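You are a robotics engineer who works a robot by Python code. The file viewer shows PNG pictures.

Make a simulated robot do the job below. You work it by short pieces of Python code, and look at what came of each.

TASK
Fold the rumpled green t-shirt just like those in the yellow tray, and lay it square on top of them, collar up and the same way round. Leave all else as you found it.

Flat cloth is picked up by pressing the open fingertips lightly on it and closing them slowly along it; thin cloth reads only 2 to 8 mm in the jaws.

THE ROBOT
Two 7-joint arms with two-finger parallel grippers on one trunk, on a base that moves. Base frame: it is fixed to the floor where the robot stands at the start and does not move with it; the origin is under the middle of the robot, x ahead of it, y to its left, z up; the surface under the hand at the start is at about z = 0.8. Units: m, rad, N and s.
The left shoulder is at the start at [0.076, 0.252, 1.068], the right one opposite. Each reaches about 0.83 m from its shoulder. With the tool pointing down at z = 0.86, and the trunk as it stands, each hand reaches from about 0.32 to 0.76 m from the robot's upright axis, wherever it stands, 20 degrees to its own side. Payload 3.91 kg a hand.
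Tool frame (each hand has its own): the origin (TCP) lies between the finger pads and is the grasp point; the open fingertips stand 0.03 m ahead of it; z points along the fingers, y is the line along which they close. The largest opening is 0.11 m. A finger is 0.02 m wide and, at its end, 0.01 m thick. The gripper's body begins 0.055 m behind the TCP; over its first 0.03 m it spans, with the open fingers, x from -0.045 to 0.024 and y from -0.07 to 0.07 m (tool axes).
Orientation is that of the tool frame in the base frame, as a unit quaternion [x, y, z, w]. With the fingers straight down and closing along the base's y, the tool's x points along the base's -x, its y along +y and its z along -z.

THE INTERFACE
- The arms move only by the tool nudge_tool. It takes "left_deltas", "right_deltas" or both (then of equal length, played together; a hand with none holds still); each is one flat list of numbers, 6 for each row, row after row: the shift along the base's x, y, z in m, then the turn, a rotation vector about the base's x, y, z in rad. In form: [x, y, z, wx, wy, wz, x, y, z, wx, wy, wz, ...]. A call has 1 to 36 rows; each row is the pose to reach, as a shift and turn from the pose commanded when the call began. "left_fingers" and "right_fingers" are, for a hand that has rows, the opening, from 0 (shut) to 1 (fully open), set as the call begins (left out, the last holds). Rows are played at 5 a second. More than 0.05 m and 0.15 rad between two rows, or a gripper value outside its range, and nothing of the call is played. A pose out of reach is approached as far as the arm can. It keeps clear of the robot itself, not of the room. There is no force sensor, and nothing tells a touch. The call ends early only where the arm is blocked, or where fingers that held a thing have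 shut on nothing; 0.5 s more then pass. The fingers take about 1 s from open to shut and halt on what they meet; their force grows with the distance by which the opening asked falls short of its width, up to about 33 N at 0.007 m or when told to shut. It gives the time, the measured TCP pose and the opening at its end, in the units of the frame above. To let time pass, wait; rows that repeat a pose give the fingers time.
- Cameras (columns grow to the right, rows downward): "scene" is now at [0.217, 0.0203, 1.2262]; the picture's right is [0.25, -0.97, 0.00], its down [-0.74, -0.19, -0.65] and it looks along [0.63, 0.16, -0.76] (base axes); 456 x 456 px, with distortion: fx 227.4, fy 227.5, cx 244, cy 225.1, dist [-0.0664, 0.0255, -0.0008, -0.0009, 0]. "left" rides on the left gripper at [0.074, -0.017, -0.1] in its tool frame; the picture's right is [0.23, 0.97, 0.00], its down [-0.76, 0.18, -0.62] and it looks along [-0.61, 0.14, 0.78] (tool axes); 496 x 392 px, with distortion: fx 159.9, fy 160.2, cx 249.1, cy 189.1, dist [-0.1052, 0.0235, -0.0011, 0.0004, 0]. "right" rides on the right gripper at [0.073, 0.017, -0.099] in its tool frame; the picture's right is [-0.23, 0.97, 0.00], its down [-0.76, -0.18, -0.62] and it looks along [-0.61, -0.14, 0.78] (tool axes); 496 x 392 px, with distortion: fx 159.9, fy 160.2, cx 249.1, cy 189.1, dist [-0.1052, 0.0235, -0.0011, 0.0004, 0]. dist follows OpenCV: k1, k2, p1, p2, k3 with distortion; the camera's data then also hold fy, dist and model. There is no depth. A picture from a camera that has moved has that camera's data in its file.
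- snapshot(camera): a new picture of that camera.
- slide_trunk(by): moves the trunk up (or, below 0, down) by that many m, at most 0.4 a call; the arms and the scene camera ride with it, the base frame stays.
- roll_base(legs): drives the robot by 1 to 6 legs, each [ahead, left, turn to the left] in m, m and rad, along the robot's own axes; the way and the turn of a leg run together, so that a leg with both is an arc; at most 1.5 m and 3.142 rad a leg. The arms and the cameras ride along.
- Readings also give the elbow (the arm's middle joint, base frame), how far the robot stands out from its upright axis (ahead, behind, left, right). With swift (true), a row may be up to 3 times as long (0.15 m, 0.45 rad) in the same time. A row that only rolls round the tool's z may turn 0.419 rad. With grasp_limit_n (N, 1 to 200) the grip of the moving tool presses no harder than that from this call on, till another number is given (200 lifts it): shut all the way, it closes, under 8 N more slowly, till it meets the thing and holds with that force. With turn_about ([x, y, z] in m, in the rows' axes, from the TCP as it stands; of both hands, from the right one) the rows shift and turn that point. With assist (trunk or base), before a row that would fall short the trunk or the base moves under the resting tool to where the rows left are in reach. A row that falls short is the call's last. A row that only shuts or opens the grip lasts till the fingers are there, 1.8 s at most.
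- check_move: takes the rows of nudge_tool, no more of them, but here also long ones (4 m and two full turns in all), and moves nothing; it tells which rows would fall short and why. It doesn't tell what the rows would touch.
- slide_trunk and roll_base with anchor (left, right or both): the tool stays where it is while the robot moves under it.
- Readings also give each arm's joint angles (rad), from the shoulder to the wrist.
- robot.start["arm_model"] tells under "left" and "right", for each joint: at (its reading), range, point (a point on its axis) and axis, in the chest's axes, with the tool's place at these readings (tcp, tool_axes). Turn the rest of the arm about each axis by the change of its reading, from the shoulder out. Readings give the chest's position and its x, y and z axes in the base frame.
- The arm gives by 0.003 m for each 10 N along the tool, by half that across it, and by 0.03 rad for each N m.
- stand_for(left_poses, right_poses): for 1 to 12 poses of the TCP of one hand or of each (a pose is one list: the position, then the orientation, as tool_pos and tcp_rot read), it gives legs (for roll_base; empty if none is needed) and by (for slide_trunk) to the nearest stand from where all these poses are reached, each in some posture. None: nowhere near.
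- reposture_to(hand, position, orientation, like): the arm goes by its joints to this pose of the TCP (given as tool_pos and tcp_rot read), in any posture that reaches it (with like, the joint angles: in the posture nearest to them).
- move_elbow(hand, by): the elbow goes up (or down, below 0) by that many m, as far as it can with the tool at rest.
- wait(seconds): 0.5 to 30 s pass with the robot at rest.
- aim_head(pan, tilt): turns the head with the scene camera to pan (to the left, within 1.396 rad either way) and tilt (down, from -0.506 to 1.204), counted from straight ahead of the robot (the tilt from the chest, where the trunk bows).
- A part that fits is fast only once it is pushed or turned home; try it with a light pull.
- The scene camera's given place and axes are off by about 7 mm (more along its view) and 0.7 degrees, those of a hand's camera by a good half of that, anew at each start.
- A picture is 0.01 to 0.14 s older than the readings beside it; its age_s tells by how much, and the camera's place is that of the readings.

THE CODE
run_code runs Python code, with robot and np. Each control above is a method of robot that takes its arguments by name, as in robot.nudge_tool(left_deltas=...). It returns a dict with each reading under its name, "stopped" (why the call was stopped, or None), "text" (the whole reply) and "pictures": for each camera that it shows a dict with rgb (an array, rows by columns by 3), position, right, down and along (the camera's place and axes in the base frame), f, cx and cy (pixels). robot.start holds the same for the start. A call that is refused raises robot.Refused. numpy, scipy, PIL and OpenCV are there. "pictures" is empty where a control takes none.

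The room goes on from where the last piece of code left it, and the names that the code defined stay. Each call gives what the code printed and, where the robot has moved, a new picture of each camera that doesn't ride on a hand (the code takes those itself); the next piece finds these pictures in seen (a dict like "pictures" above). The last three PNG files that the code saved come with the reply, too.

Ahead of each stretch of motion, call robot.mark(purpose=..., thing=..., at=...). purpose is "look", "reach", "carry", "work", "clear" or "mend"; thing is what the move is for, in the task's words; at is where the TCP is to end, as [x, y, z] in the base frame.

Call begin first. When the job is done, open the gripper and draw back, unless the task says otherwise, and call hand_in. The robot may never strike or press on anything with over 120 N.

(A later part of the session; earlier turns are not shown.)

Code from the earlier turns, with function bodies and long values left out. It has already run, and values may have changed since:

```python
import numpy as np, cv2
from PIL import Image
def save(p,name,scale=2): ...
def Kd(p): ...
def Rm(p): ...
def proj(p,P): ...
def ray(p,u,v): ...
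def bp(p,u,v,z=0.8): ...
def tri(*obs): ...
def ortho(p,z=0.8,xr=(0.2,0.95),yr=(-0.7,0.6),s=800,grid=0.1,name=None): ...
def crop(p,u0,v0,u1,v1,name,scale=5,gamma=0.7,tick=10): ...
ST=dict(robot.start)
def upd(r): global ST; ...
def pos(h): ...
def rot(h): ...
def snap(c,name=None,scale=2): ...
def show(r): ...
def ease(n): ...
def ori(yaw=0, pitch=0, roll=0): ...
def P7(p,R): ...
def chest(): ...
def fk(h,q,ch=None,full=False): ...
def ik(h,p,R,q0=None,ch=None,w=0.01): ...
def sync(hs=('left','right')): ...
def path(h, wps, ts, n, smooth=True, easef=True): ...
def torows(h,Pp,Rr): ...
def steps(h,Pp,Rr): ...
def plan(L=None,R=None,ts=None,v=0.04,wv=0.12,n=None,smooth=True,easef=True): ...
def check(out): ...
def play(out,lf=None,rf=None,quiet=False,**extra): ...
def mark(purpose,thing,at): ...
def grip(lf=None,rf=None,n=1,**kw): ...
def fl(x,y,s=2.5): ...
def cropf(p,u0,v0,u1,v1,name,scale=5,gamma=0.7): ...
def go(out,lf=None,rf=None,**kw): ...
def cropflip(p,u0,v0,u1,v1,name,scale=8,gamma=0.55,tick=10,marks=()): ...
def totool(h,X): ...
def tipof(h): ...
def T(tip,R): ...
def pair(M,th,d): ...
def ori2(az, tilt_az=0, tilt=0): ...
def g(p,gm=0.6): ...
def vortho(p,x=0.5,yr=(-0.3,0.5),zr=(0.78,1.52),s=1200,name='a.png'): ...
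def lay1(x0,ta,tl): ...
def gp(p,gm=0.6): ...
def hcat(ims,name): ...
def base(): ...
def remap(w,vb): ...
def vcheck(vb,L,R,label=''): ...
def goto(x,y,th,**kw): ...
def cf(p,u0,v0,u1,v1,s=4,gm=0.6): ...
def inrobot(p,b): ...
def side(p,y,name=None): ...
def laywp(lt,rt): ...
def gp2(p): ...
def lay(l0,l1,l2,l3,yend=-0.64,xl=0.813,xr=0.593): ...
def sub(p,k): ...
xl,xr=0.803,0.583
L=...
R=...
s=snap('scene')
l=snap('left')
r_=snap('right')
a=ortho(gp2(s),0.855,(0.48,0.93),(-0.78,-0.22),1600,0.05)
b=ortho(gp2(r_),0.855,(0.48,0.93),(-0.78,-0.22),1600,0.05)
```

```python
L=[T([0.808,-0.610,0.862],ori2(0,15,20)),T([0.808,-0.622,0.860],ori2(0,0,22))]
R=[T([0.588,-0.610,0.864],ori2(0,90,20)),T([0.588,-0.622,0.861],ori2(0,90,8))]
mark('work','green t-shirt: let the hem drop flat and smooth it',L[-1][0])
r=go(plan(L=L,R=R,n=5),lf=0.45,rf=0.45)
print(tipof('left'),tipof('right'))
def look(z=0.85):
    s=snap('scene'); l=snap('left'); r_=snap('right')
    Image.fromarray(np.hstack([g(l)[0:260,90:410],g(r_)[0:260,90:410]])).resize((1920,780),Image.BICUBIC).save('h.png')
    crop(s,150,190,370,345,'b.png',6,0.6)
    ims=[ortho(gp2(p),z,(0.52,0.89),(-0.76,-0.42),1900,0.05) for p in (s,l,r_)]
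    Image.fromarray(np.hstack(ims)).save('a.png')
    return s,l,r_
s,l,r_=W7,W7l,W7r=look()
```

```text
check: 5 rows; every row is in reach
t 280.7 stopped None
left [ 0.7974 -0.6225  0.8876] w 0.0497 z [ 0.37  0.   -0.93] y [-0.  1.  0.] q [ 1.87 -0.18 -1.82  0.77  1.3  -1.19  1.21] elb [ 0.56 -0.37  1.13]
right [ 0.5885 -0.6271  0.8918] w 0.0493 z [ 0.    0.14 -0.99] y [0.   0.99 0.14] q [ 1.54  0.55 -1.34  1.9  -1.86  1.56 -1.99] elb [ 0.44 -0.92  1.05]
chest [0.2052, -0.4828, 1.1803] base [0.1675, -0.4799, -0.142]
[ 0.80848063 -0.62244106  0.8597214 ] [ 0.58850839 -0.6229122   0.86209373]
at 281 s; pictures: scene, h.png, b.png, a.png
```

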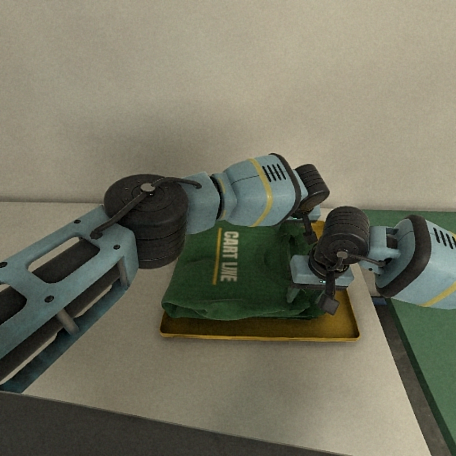

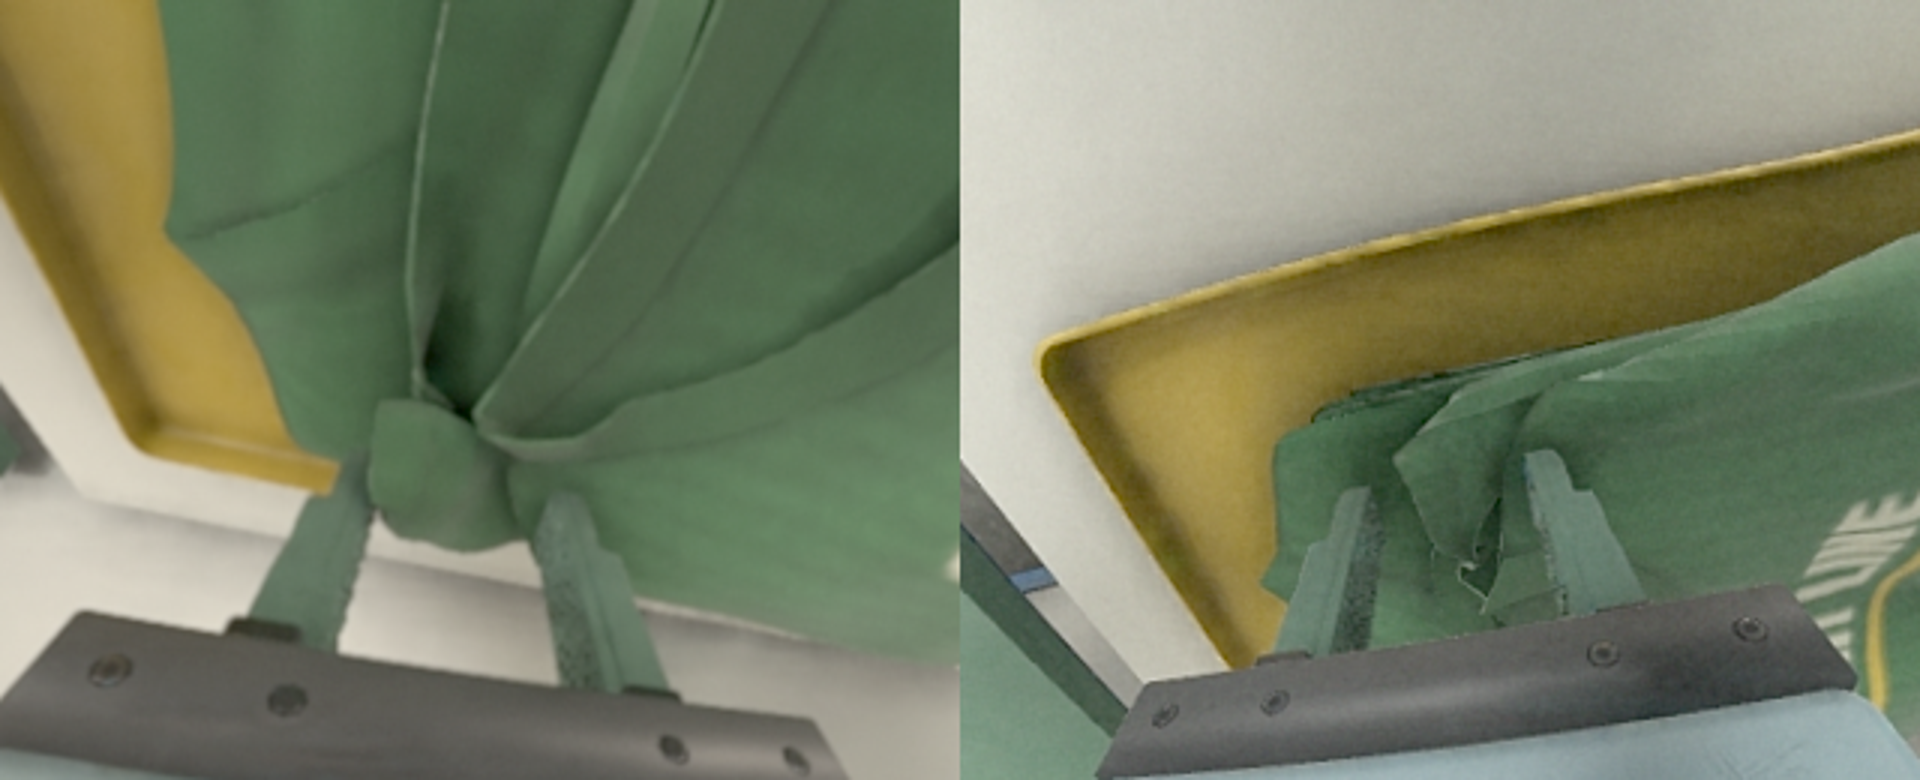

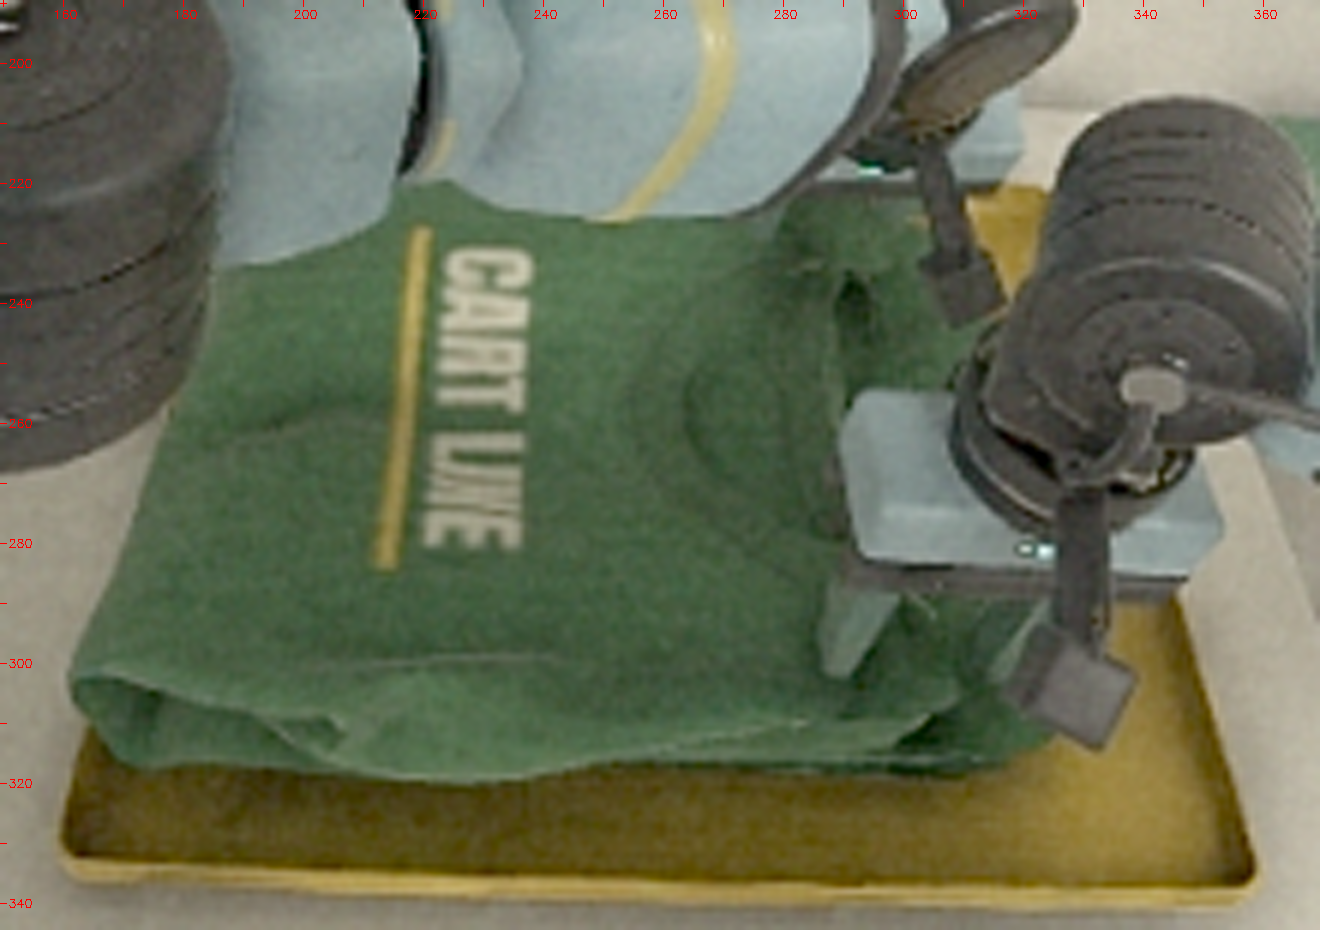

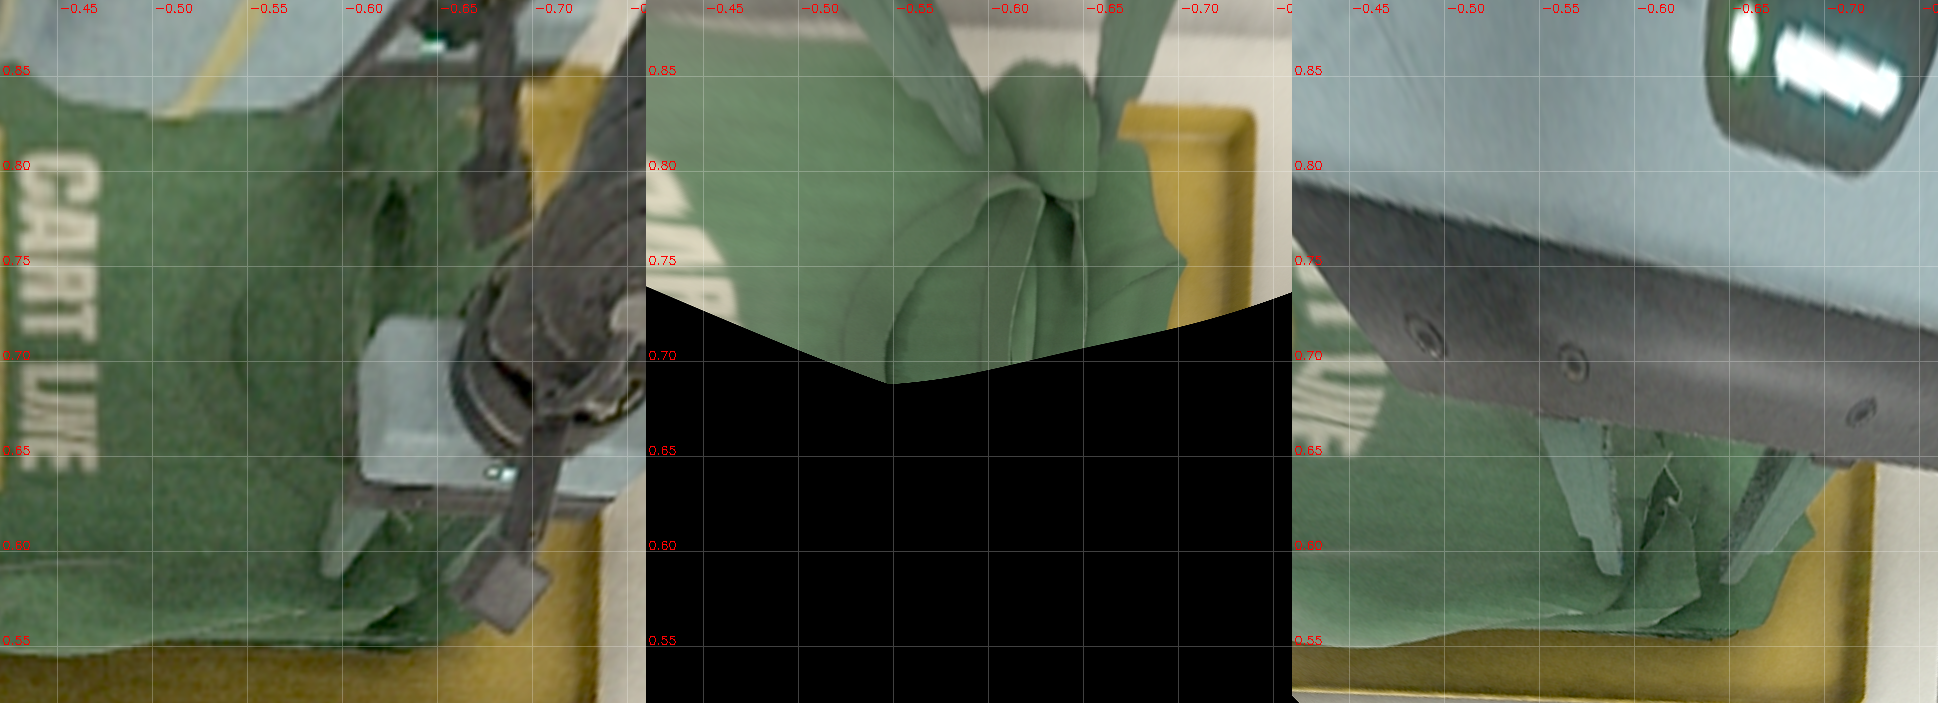

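```python
L=[T([0.808,-0.622,0.888],ori2(0,0,21)),T([0.811,-0.580,0.893],ori2(0,0,16)),T([0.812,-0.566,0.876],ori2(0,0,14))]
R=[T([0.589,-0.622,0.884],ori2(0,90,6)),T([0.591,-0.578,0.889],ori2(0,90,2)),T([0.592,-0.563,0.874],ori2(0,90,0))]
mark('reach','shoulders of the green t-shirt',T([0.812,-0.566,0.851],ori2(0,0,14))[0])
r=go(plan(L=L,R=R,v=0.016),lf=0.39,rf=0.39)
print(tipof('left'),tipof('right'))
s,l,r_=W8,W8l,W8r=look(0.855)
```

```text
check: 9 rows; every row is in reach
t 283.0 stopped None
left [ 0.8043 -0.5662  0.9045] w 0.0437 z [ 0.25 -0.   -0.97] y [0. 1. 0.] q [ 1.91 -0.01 -1.76  0.9   1.41 -1.27  1.11] elb [ 0.58 -0.32  1.14]
right [ 0.5919 -0.563   0.9045] w 0.0433 z [-0.01  0.   -1.  ] y [-0.  1.  0.] q [ 1.63  0.3  -1.4   1.79 -1.88  1.7  -1.85] elb [ 0.48 -0.85  1.06]
chest [0.2055, -0.4828, 1.1796] base [0.1675, -0.4799, -0.142]
[ 0.81168459 -0.56621489  0.87542307] [ 0.59171988 -0.56294036  0.8745006 ]
at 283 s; pictures: scene, h.png, b.png, a.png
```

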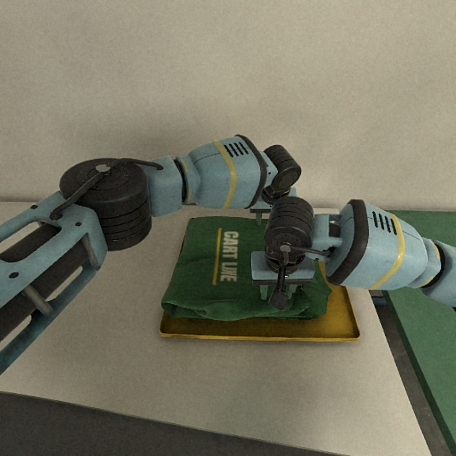

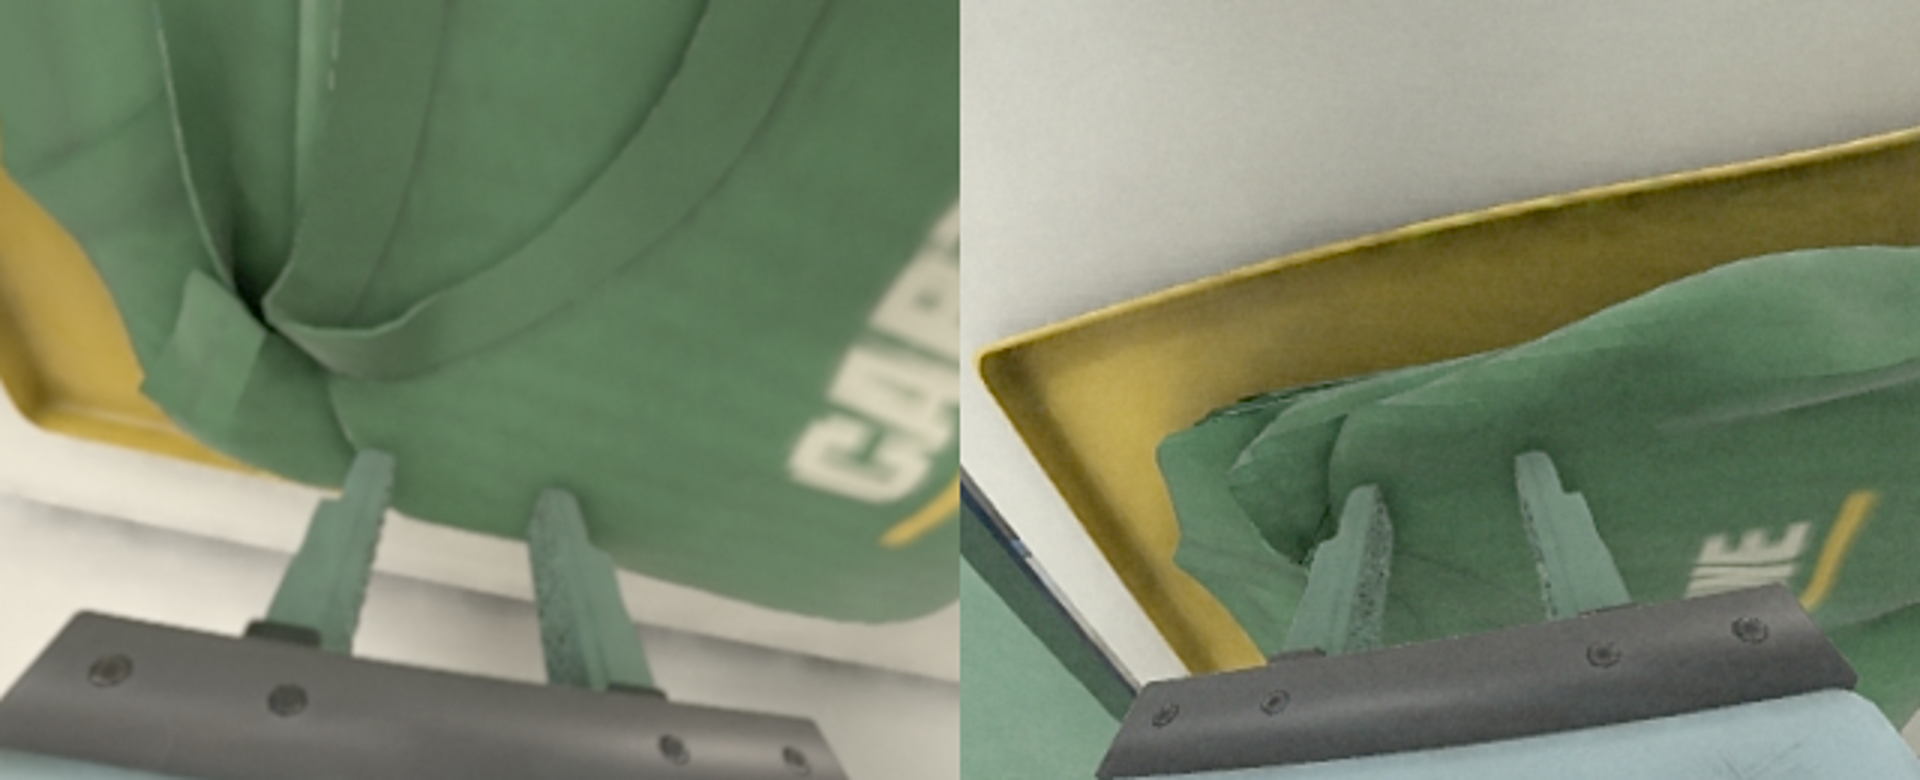

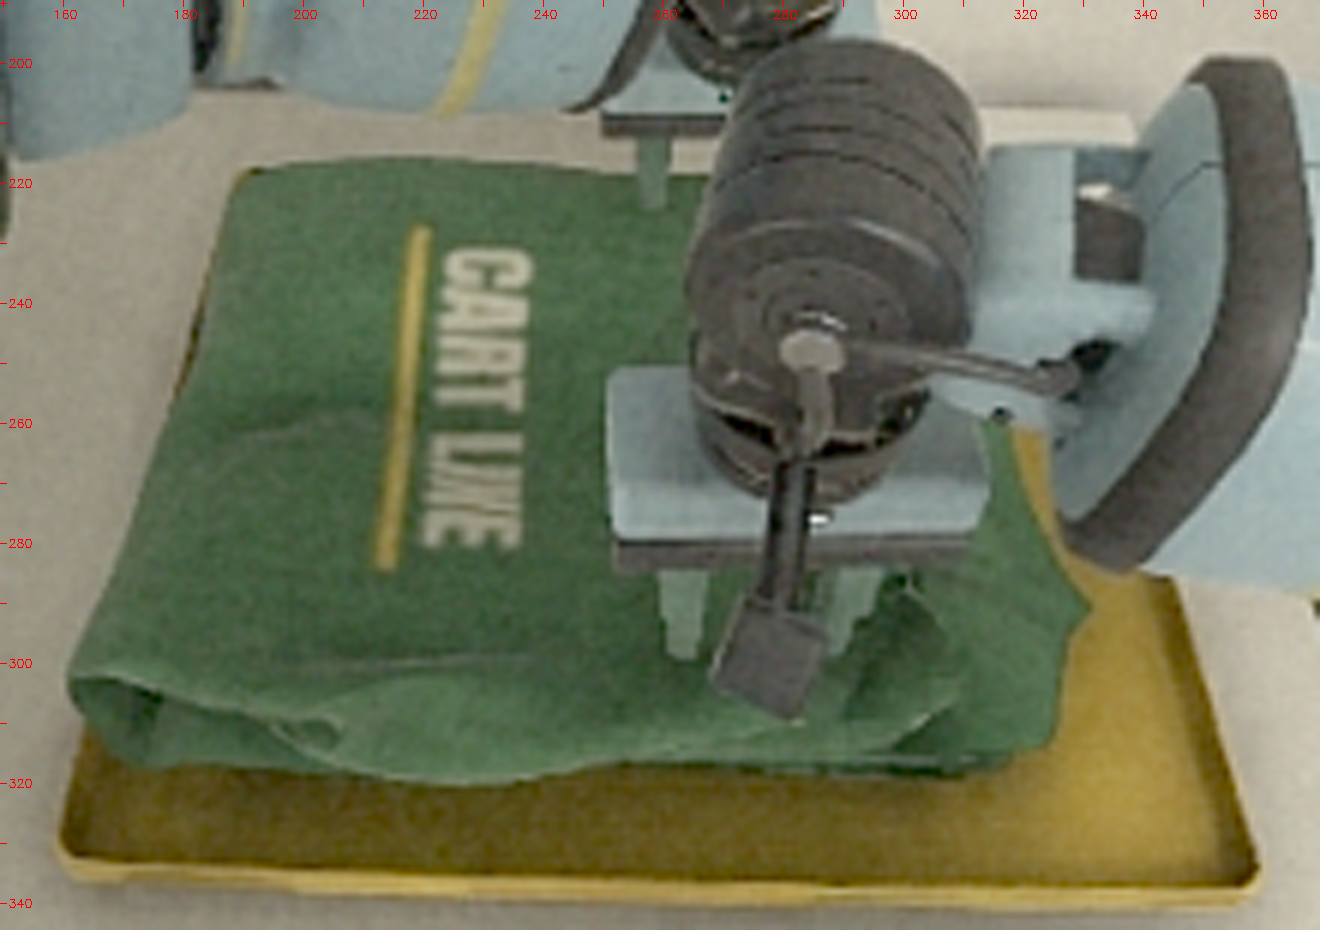

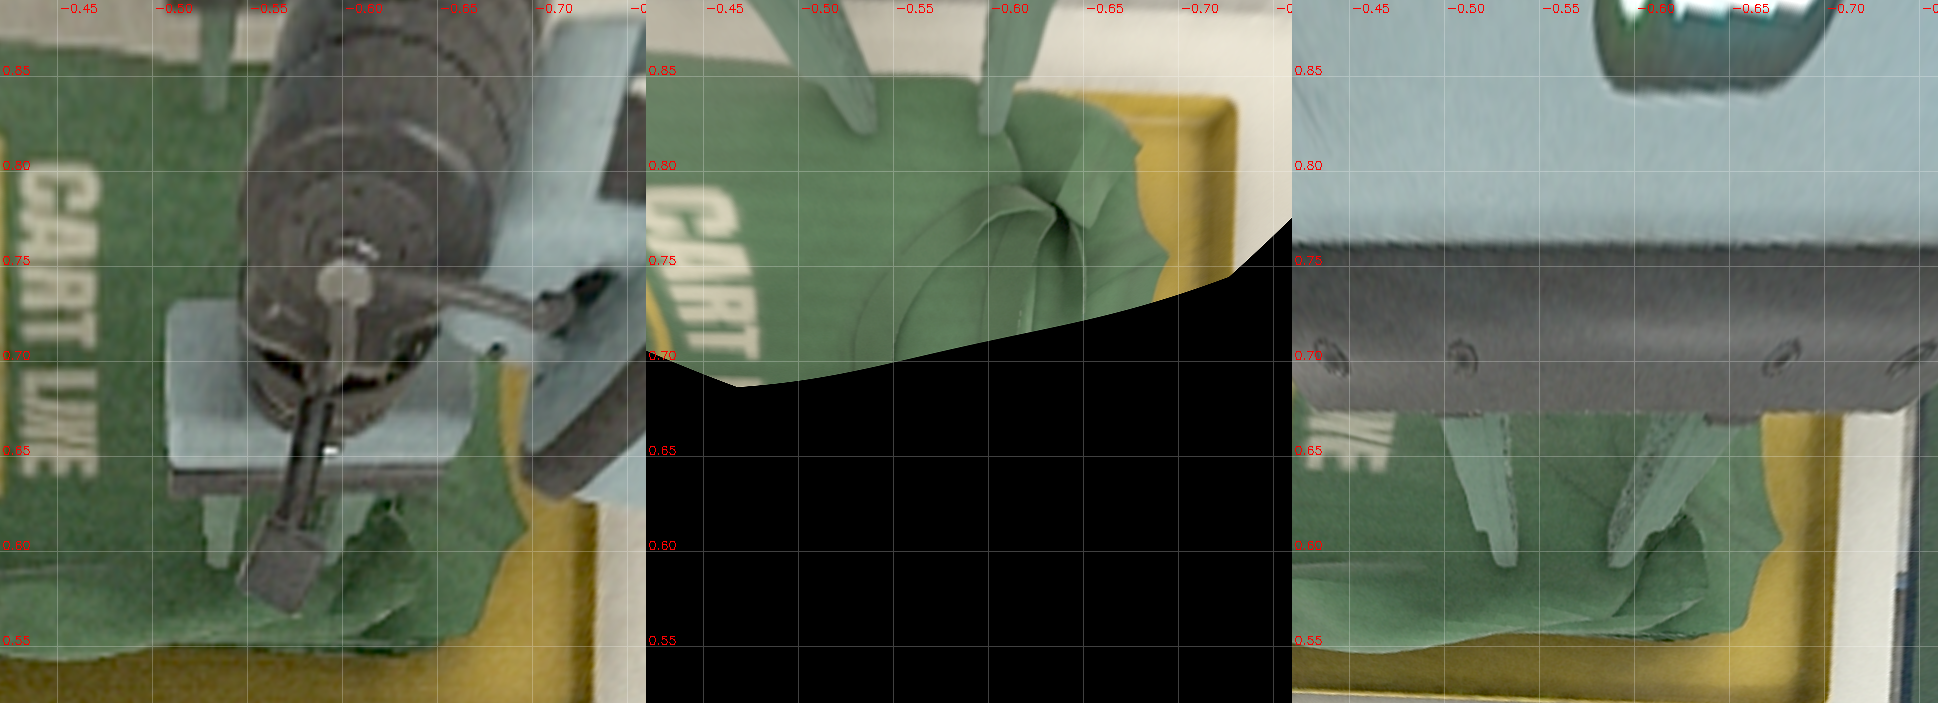

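```python
L=[T([0.813,-0.563,0.852],ori2(0,0,14))]
R=[T([0.592,-0.563,0.853],ori2(0,90,0))]
r=go(plan(L=L,R=R,n=3))
print(tipof('left'),tipof('right'))
s,l,r_=W9,W9l,W9r=look(0.855)
```

```text
check: 3 rows; every row is in reach
t 284.1 stopped None
left [ 0.8053 -0.5627  0.8814] w 0.0425 z [ 0.24  0.   -0.97] y [0. 1. 0.] q [ 1.87 -0.02 -1.76  0.87  1.39 -1.24  1.09] elb [ 0.58 -0.32  1.13]
right [ 0.5921 -0.5636  0.8854] w 0.0435 z [-0.  0. -1.] y [-0.  1.  0.] q [ 1.6   0.3  -1.43  1.77 -1.91  1.66 -1.86] elb [ 0.48 -0.85  1.06]
chest [0.205, -0.4831, 1.1796] base [0.1675, -0.4799, -0.142]
[ 0.81250429 -0.56265497  0.85227791] [ 0.59197976 -0.56348024  0.85540048]
at 284 s; pictures: scene, h.png, b.png, a.png
```

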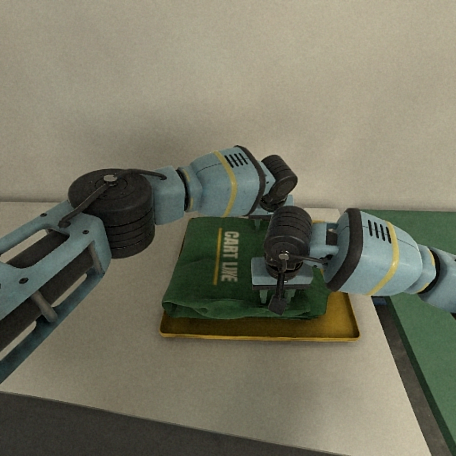

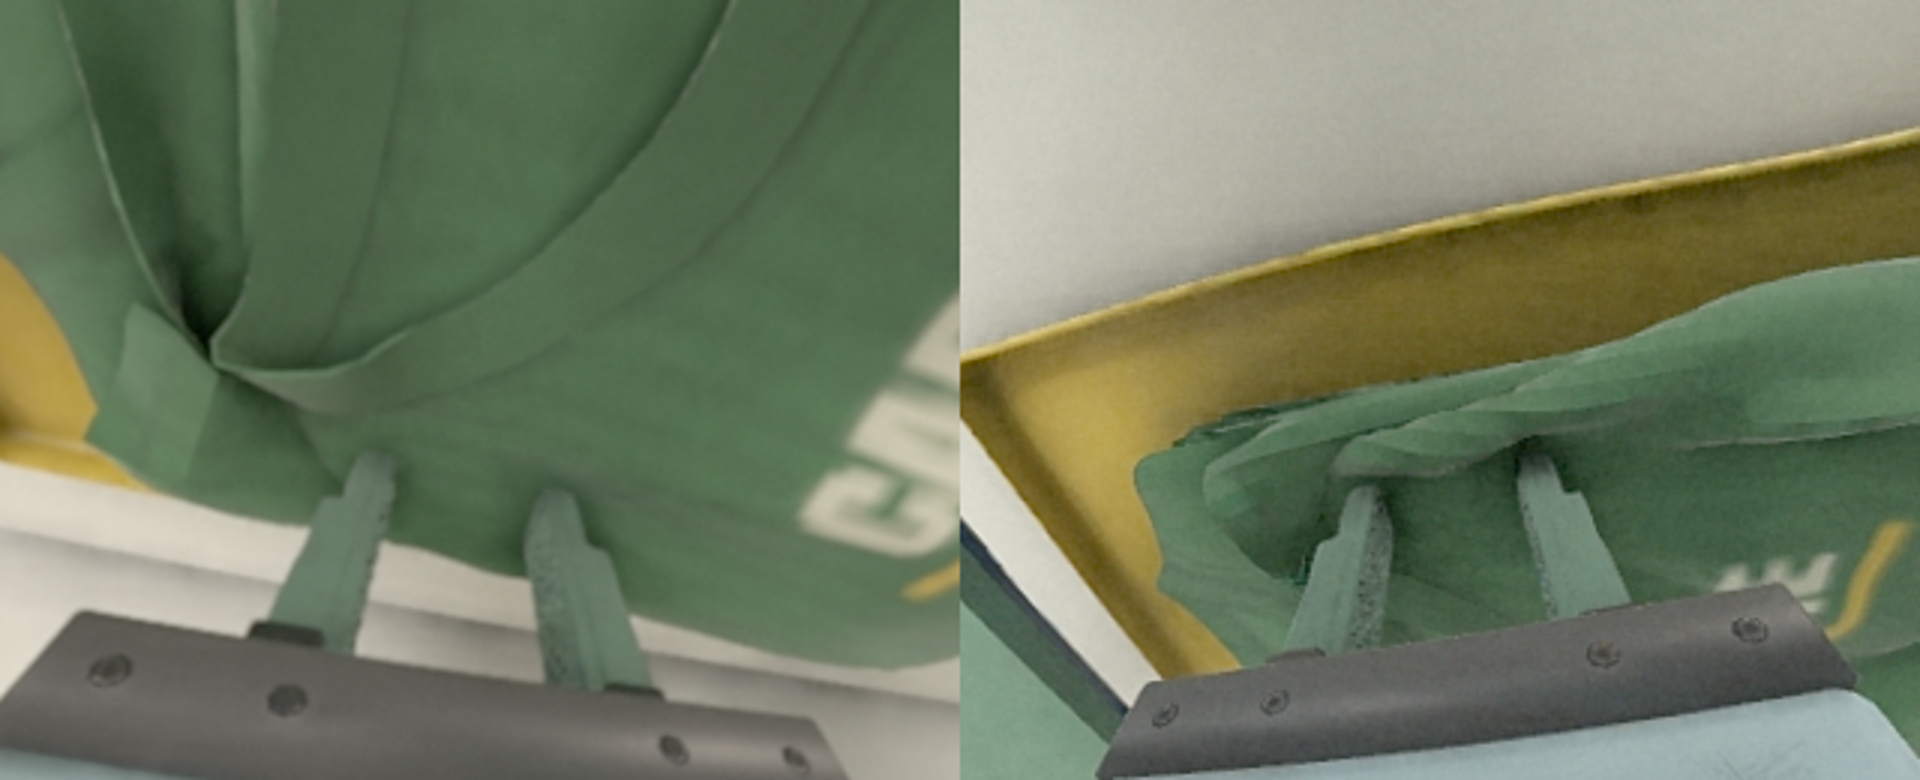

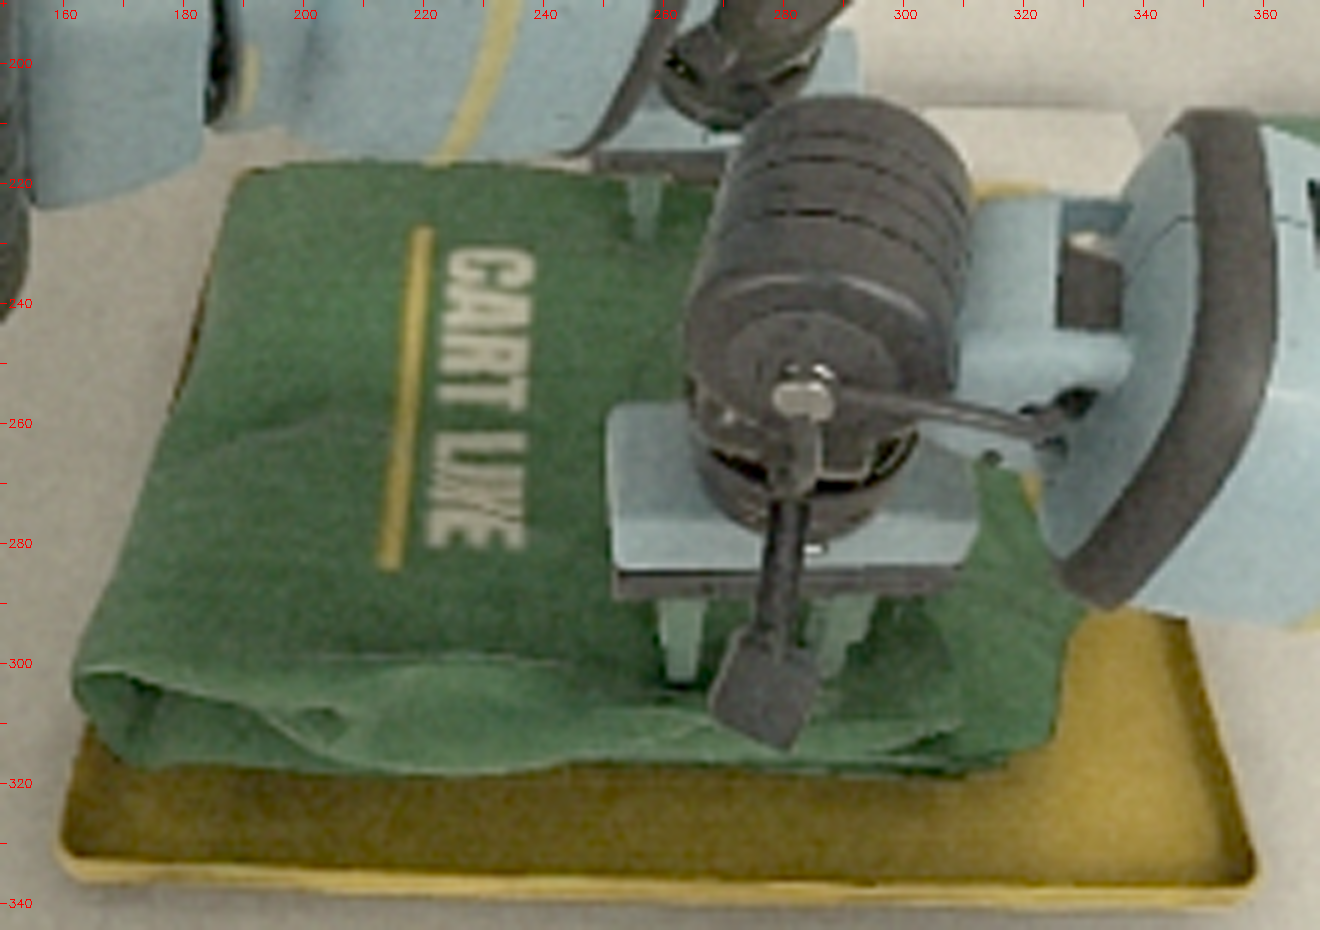

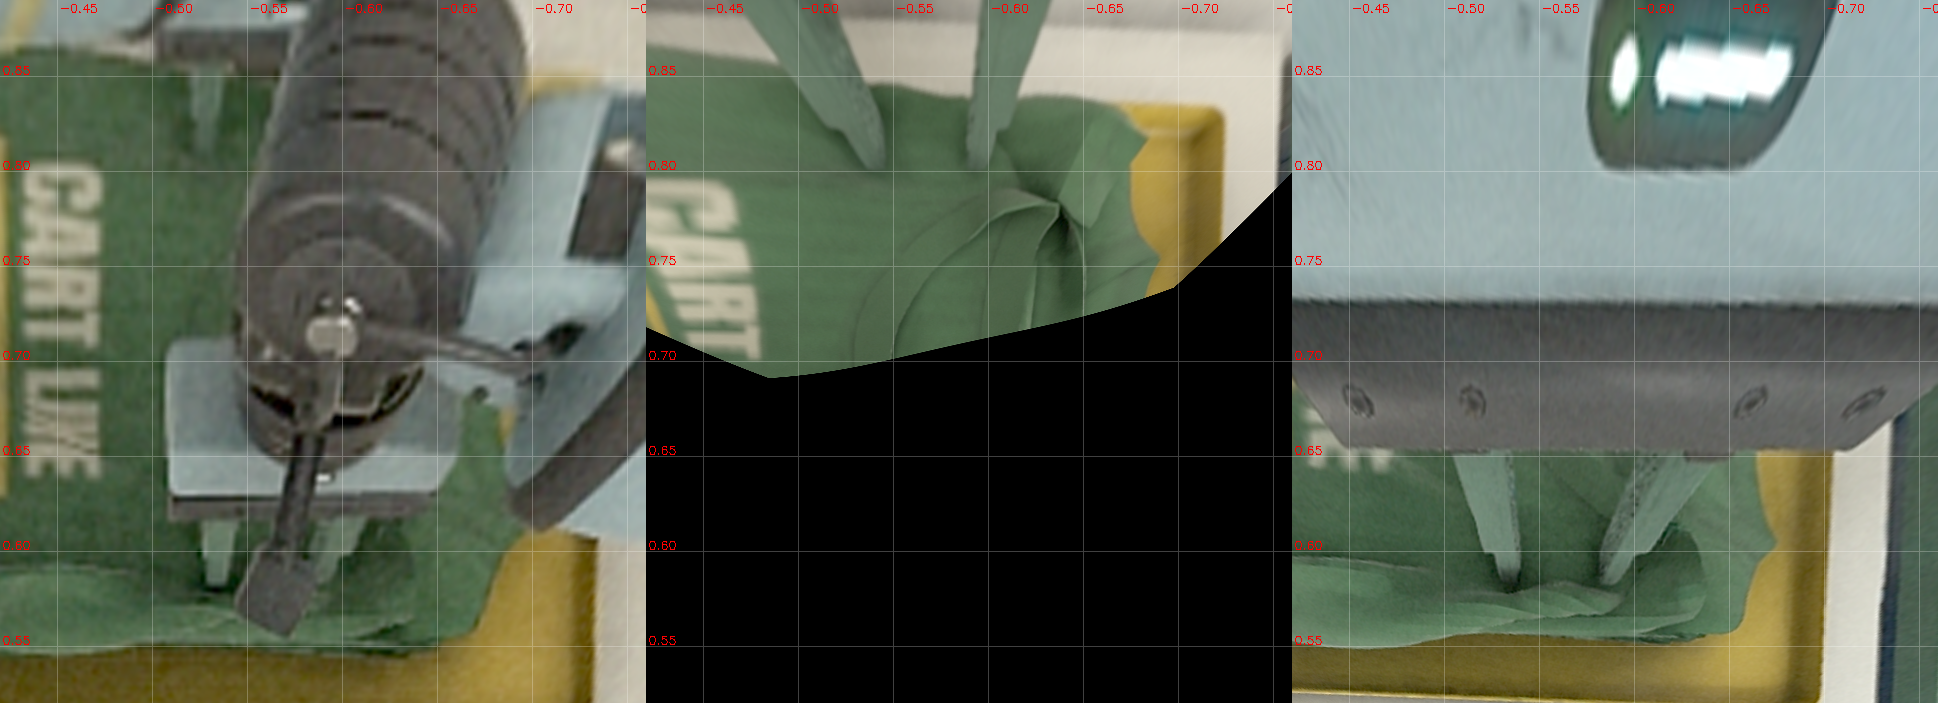

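```python
mark('work','green t-shirt: pinch the shoulders of the top half',pos('left'))
L=[T([0.813,-0.563,0.8495],ori2(0,0,14))]
R=[T([0.592,-0.563,0.854],ori2(0,90,0))]
r=play(plan(L=L,R=R,n=2),lf=0.33,rf=0.33,quiet=True); print(tipof('left'),tipof('right'),ST['left_width'],ST['right_width'])
grip(0,0,n=1,grasp_limit_n=20)
print(tipof('left'),tipof('right'))
s,l,r_=X1,X1l,X1r=look(0.855)
```

```text
[ 0.81250425 -0.56234772  0.85127791] [ 0.59193976 -0.56248012  0.8559003 ] 0.0367 0.0357
t 287.1 widths 0.0024 0.004 None
[ 0.81228459 -0.56248089  0.85082331] [ 0.59253994 -0.56354006  0.85610012]
at 287 s; pictures: scene, h.png, b.png, a.png
```

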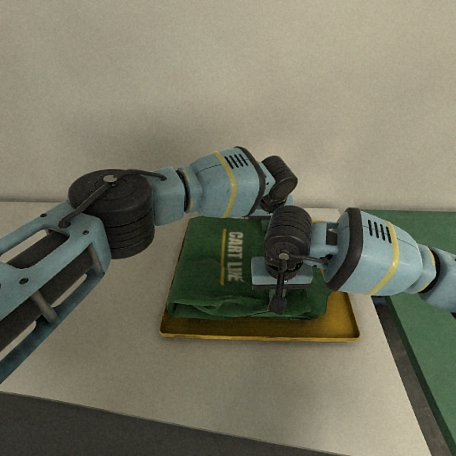

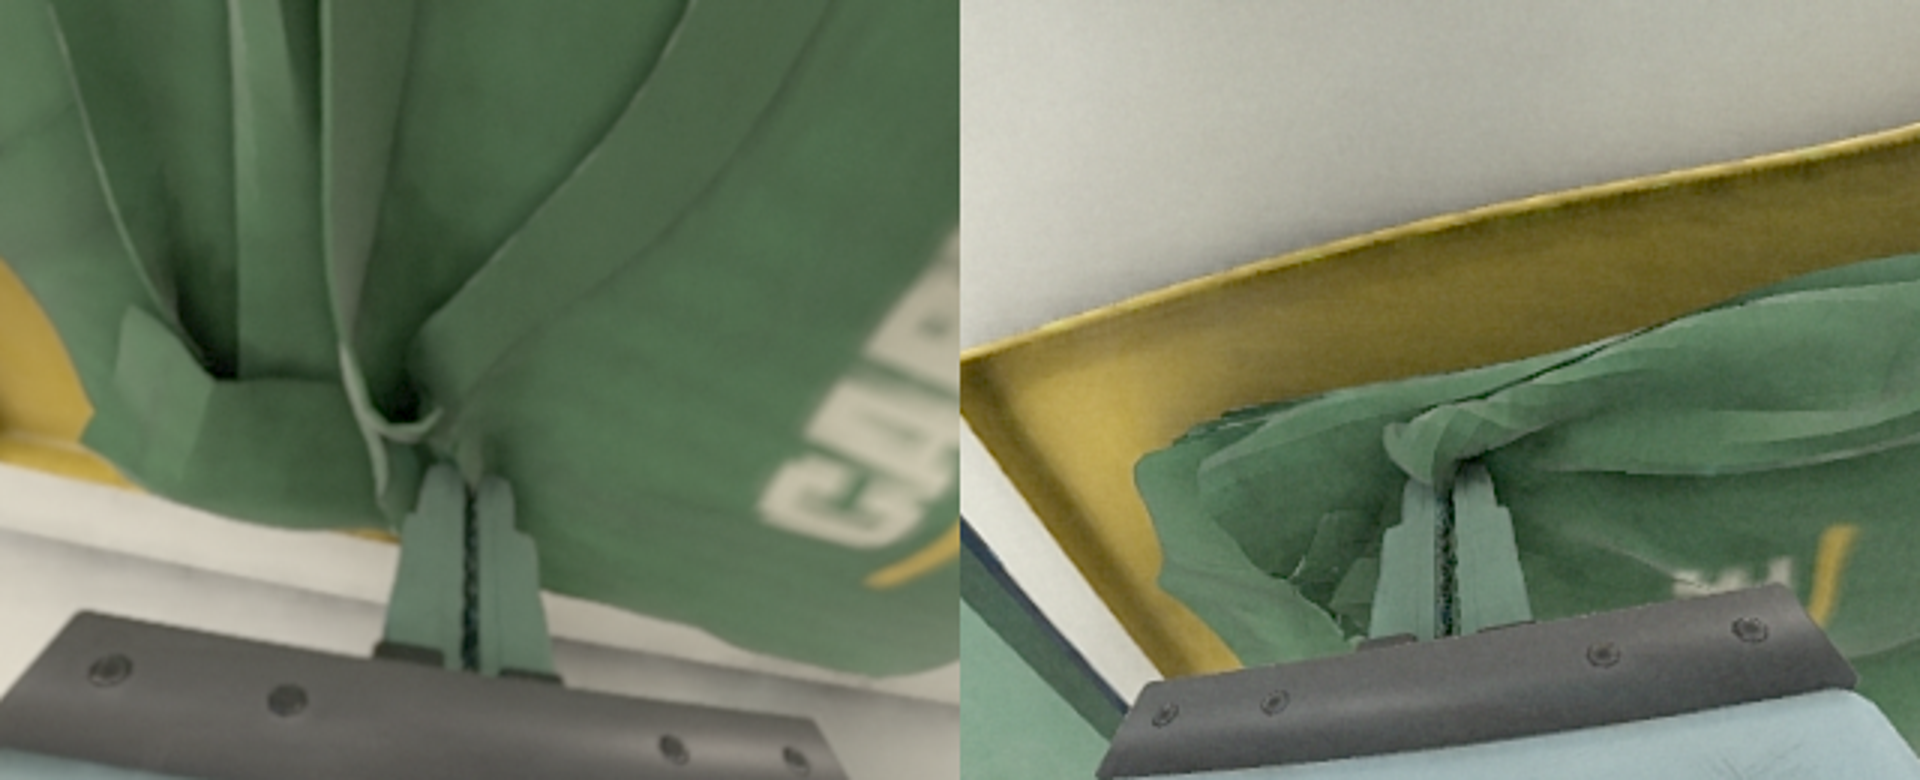

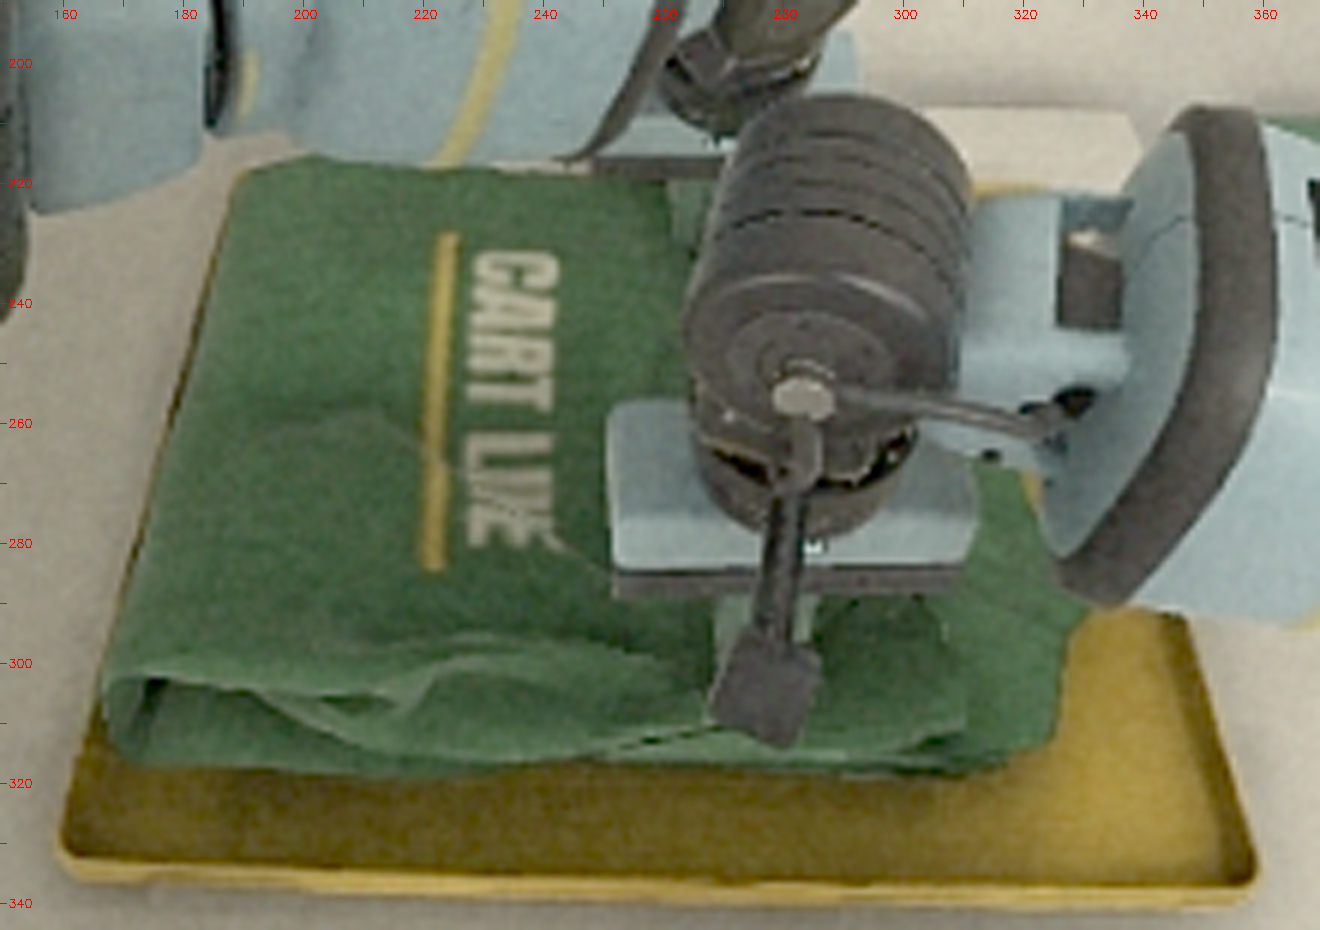

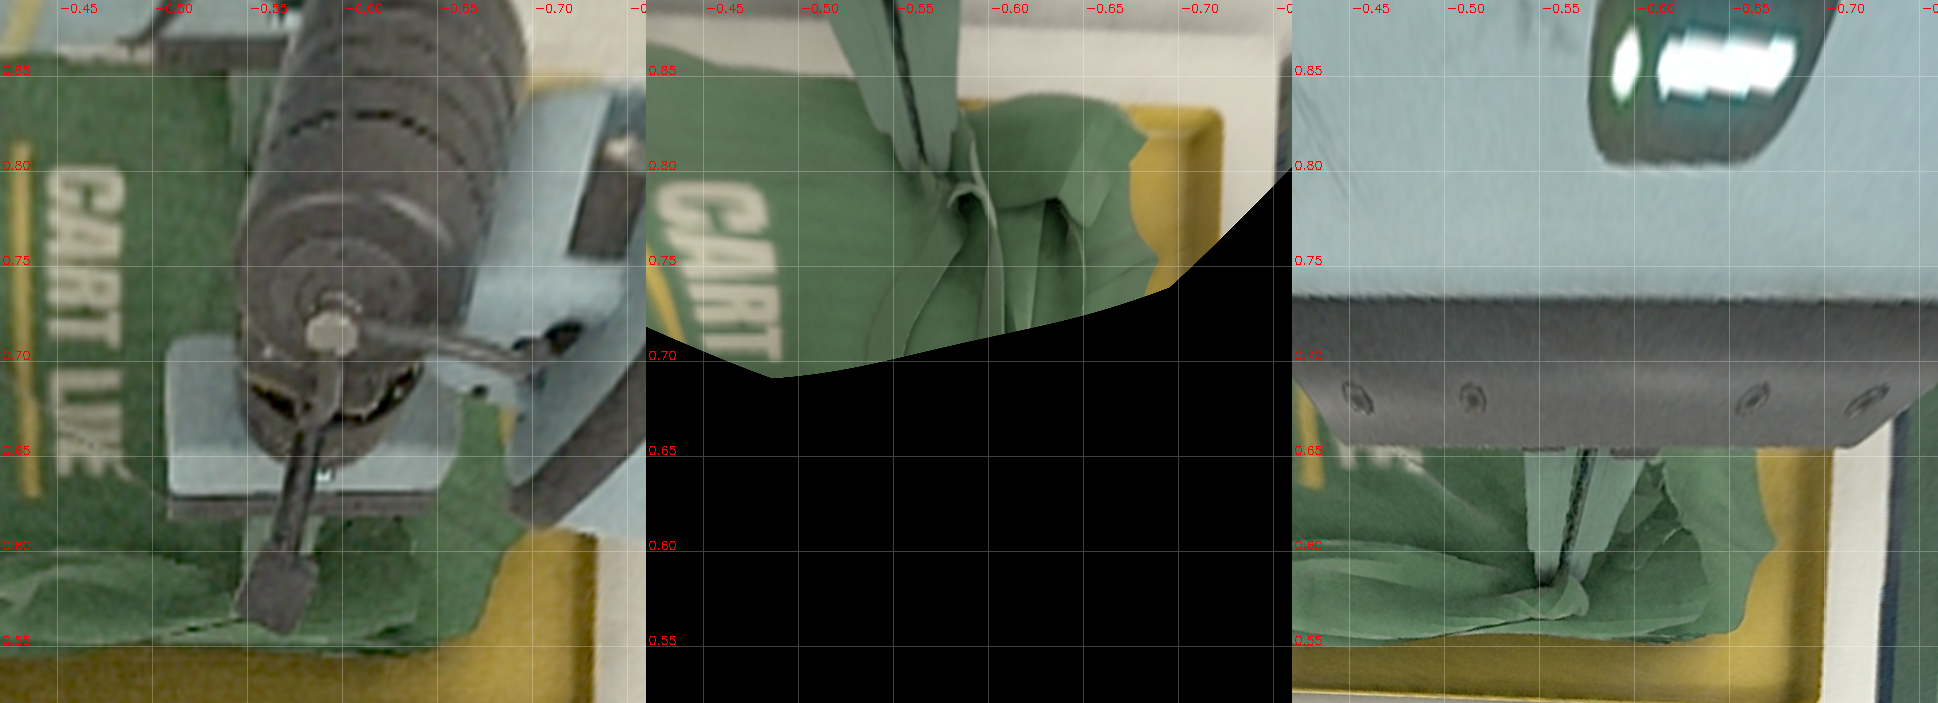

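```python
L=[T([0.812,-0.572,0.878],ori2(0,0,15)),T([0.811,-0.605,0.888],ori2(0,0,19)),T([0.810,-0.638,0.876],ori2(0,0,25))]
R=[T([0.591,-0.572,0.880],ori2(0,90,3)),T([0.590,-0.605,0.888],ori2(0,90,10)),T([0.589,-0.638,0.877],ori2(0,90,15))]
mark('work','green t-shirt: draw the top half on until the collar lies over the stack\'s',L[-1][0])
r=go(plan(L=L,R=R,v=0.011))
print(tipof('left'),tipof('right'))
s,l,r_=X2,X2l,X2r=look(0.855)
```

```text
check: 12 rows; every row is in reach
t 289.9 stopped None
left [ 0.7973 -0.6374  0.9033] w 0.0024 z [ 0.42  0.   -0.91] y [-0.  1.  0.] q [ 1.89 -0.21 -1.82  0.77  1.26 -1.19  1.25] elb [ 0.56 -0.38  1.14]
right [ 0.5896 -0.646   0.9066] w 0.0039 z [-0.    0.26 -0.97] y [-0.    0.97  0.26] q [ 1.52  0.65 -1.26  1.93 -1.77  1.48 -2.08] elb [ 0.42 -0.95  1.06]
chest [0.205, -0.4831, 1.1804] base [0.1675, -0.4799, -0.142]
[ 0.81001169 -0.6373284   0.87612634] [ 0.58959213 -0.63820484  0.87763044]
at 290 s; pictures: scene, h.png, b.png, a.png
```

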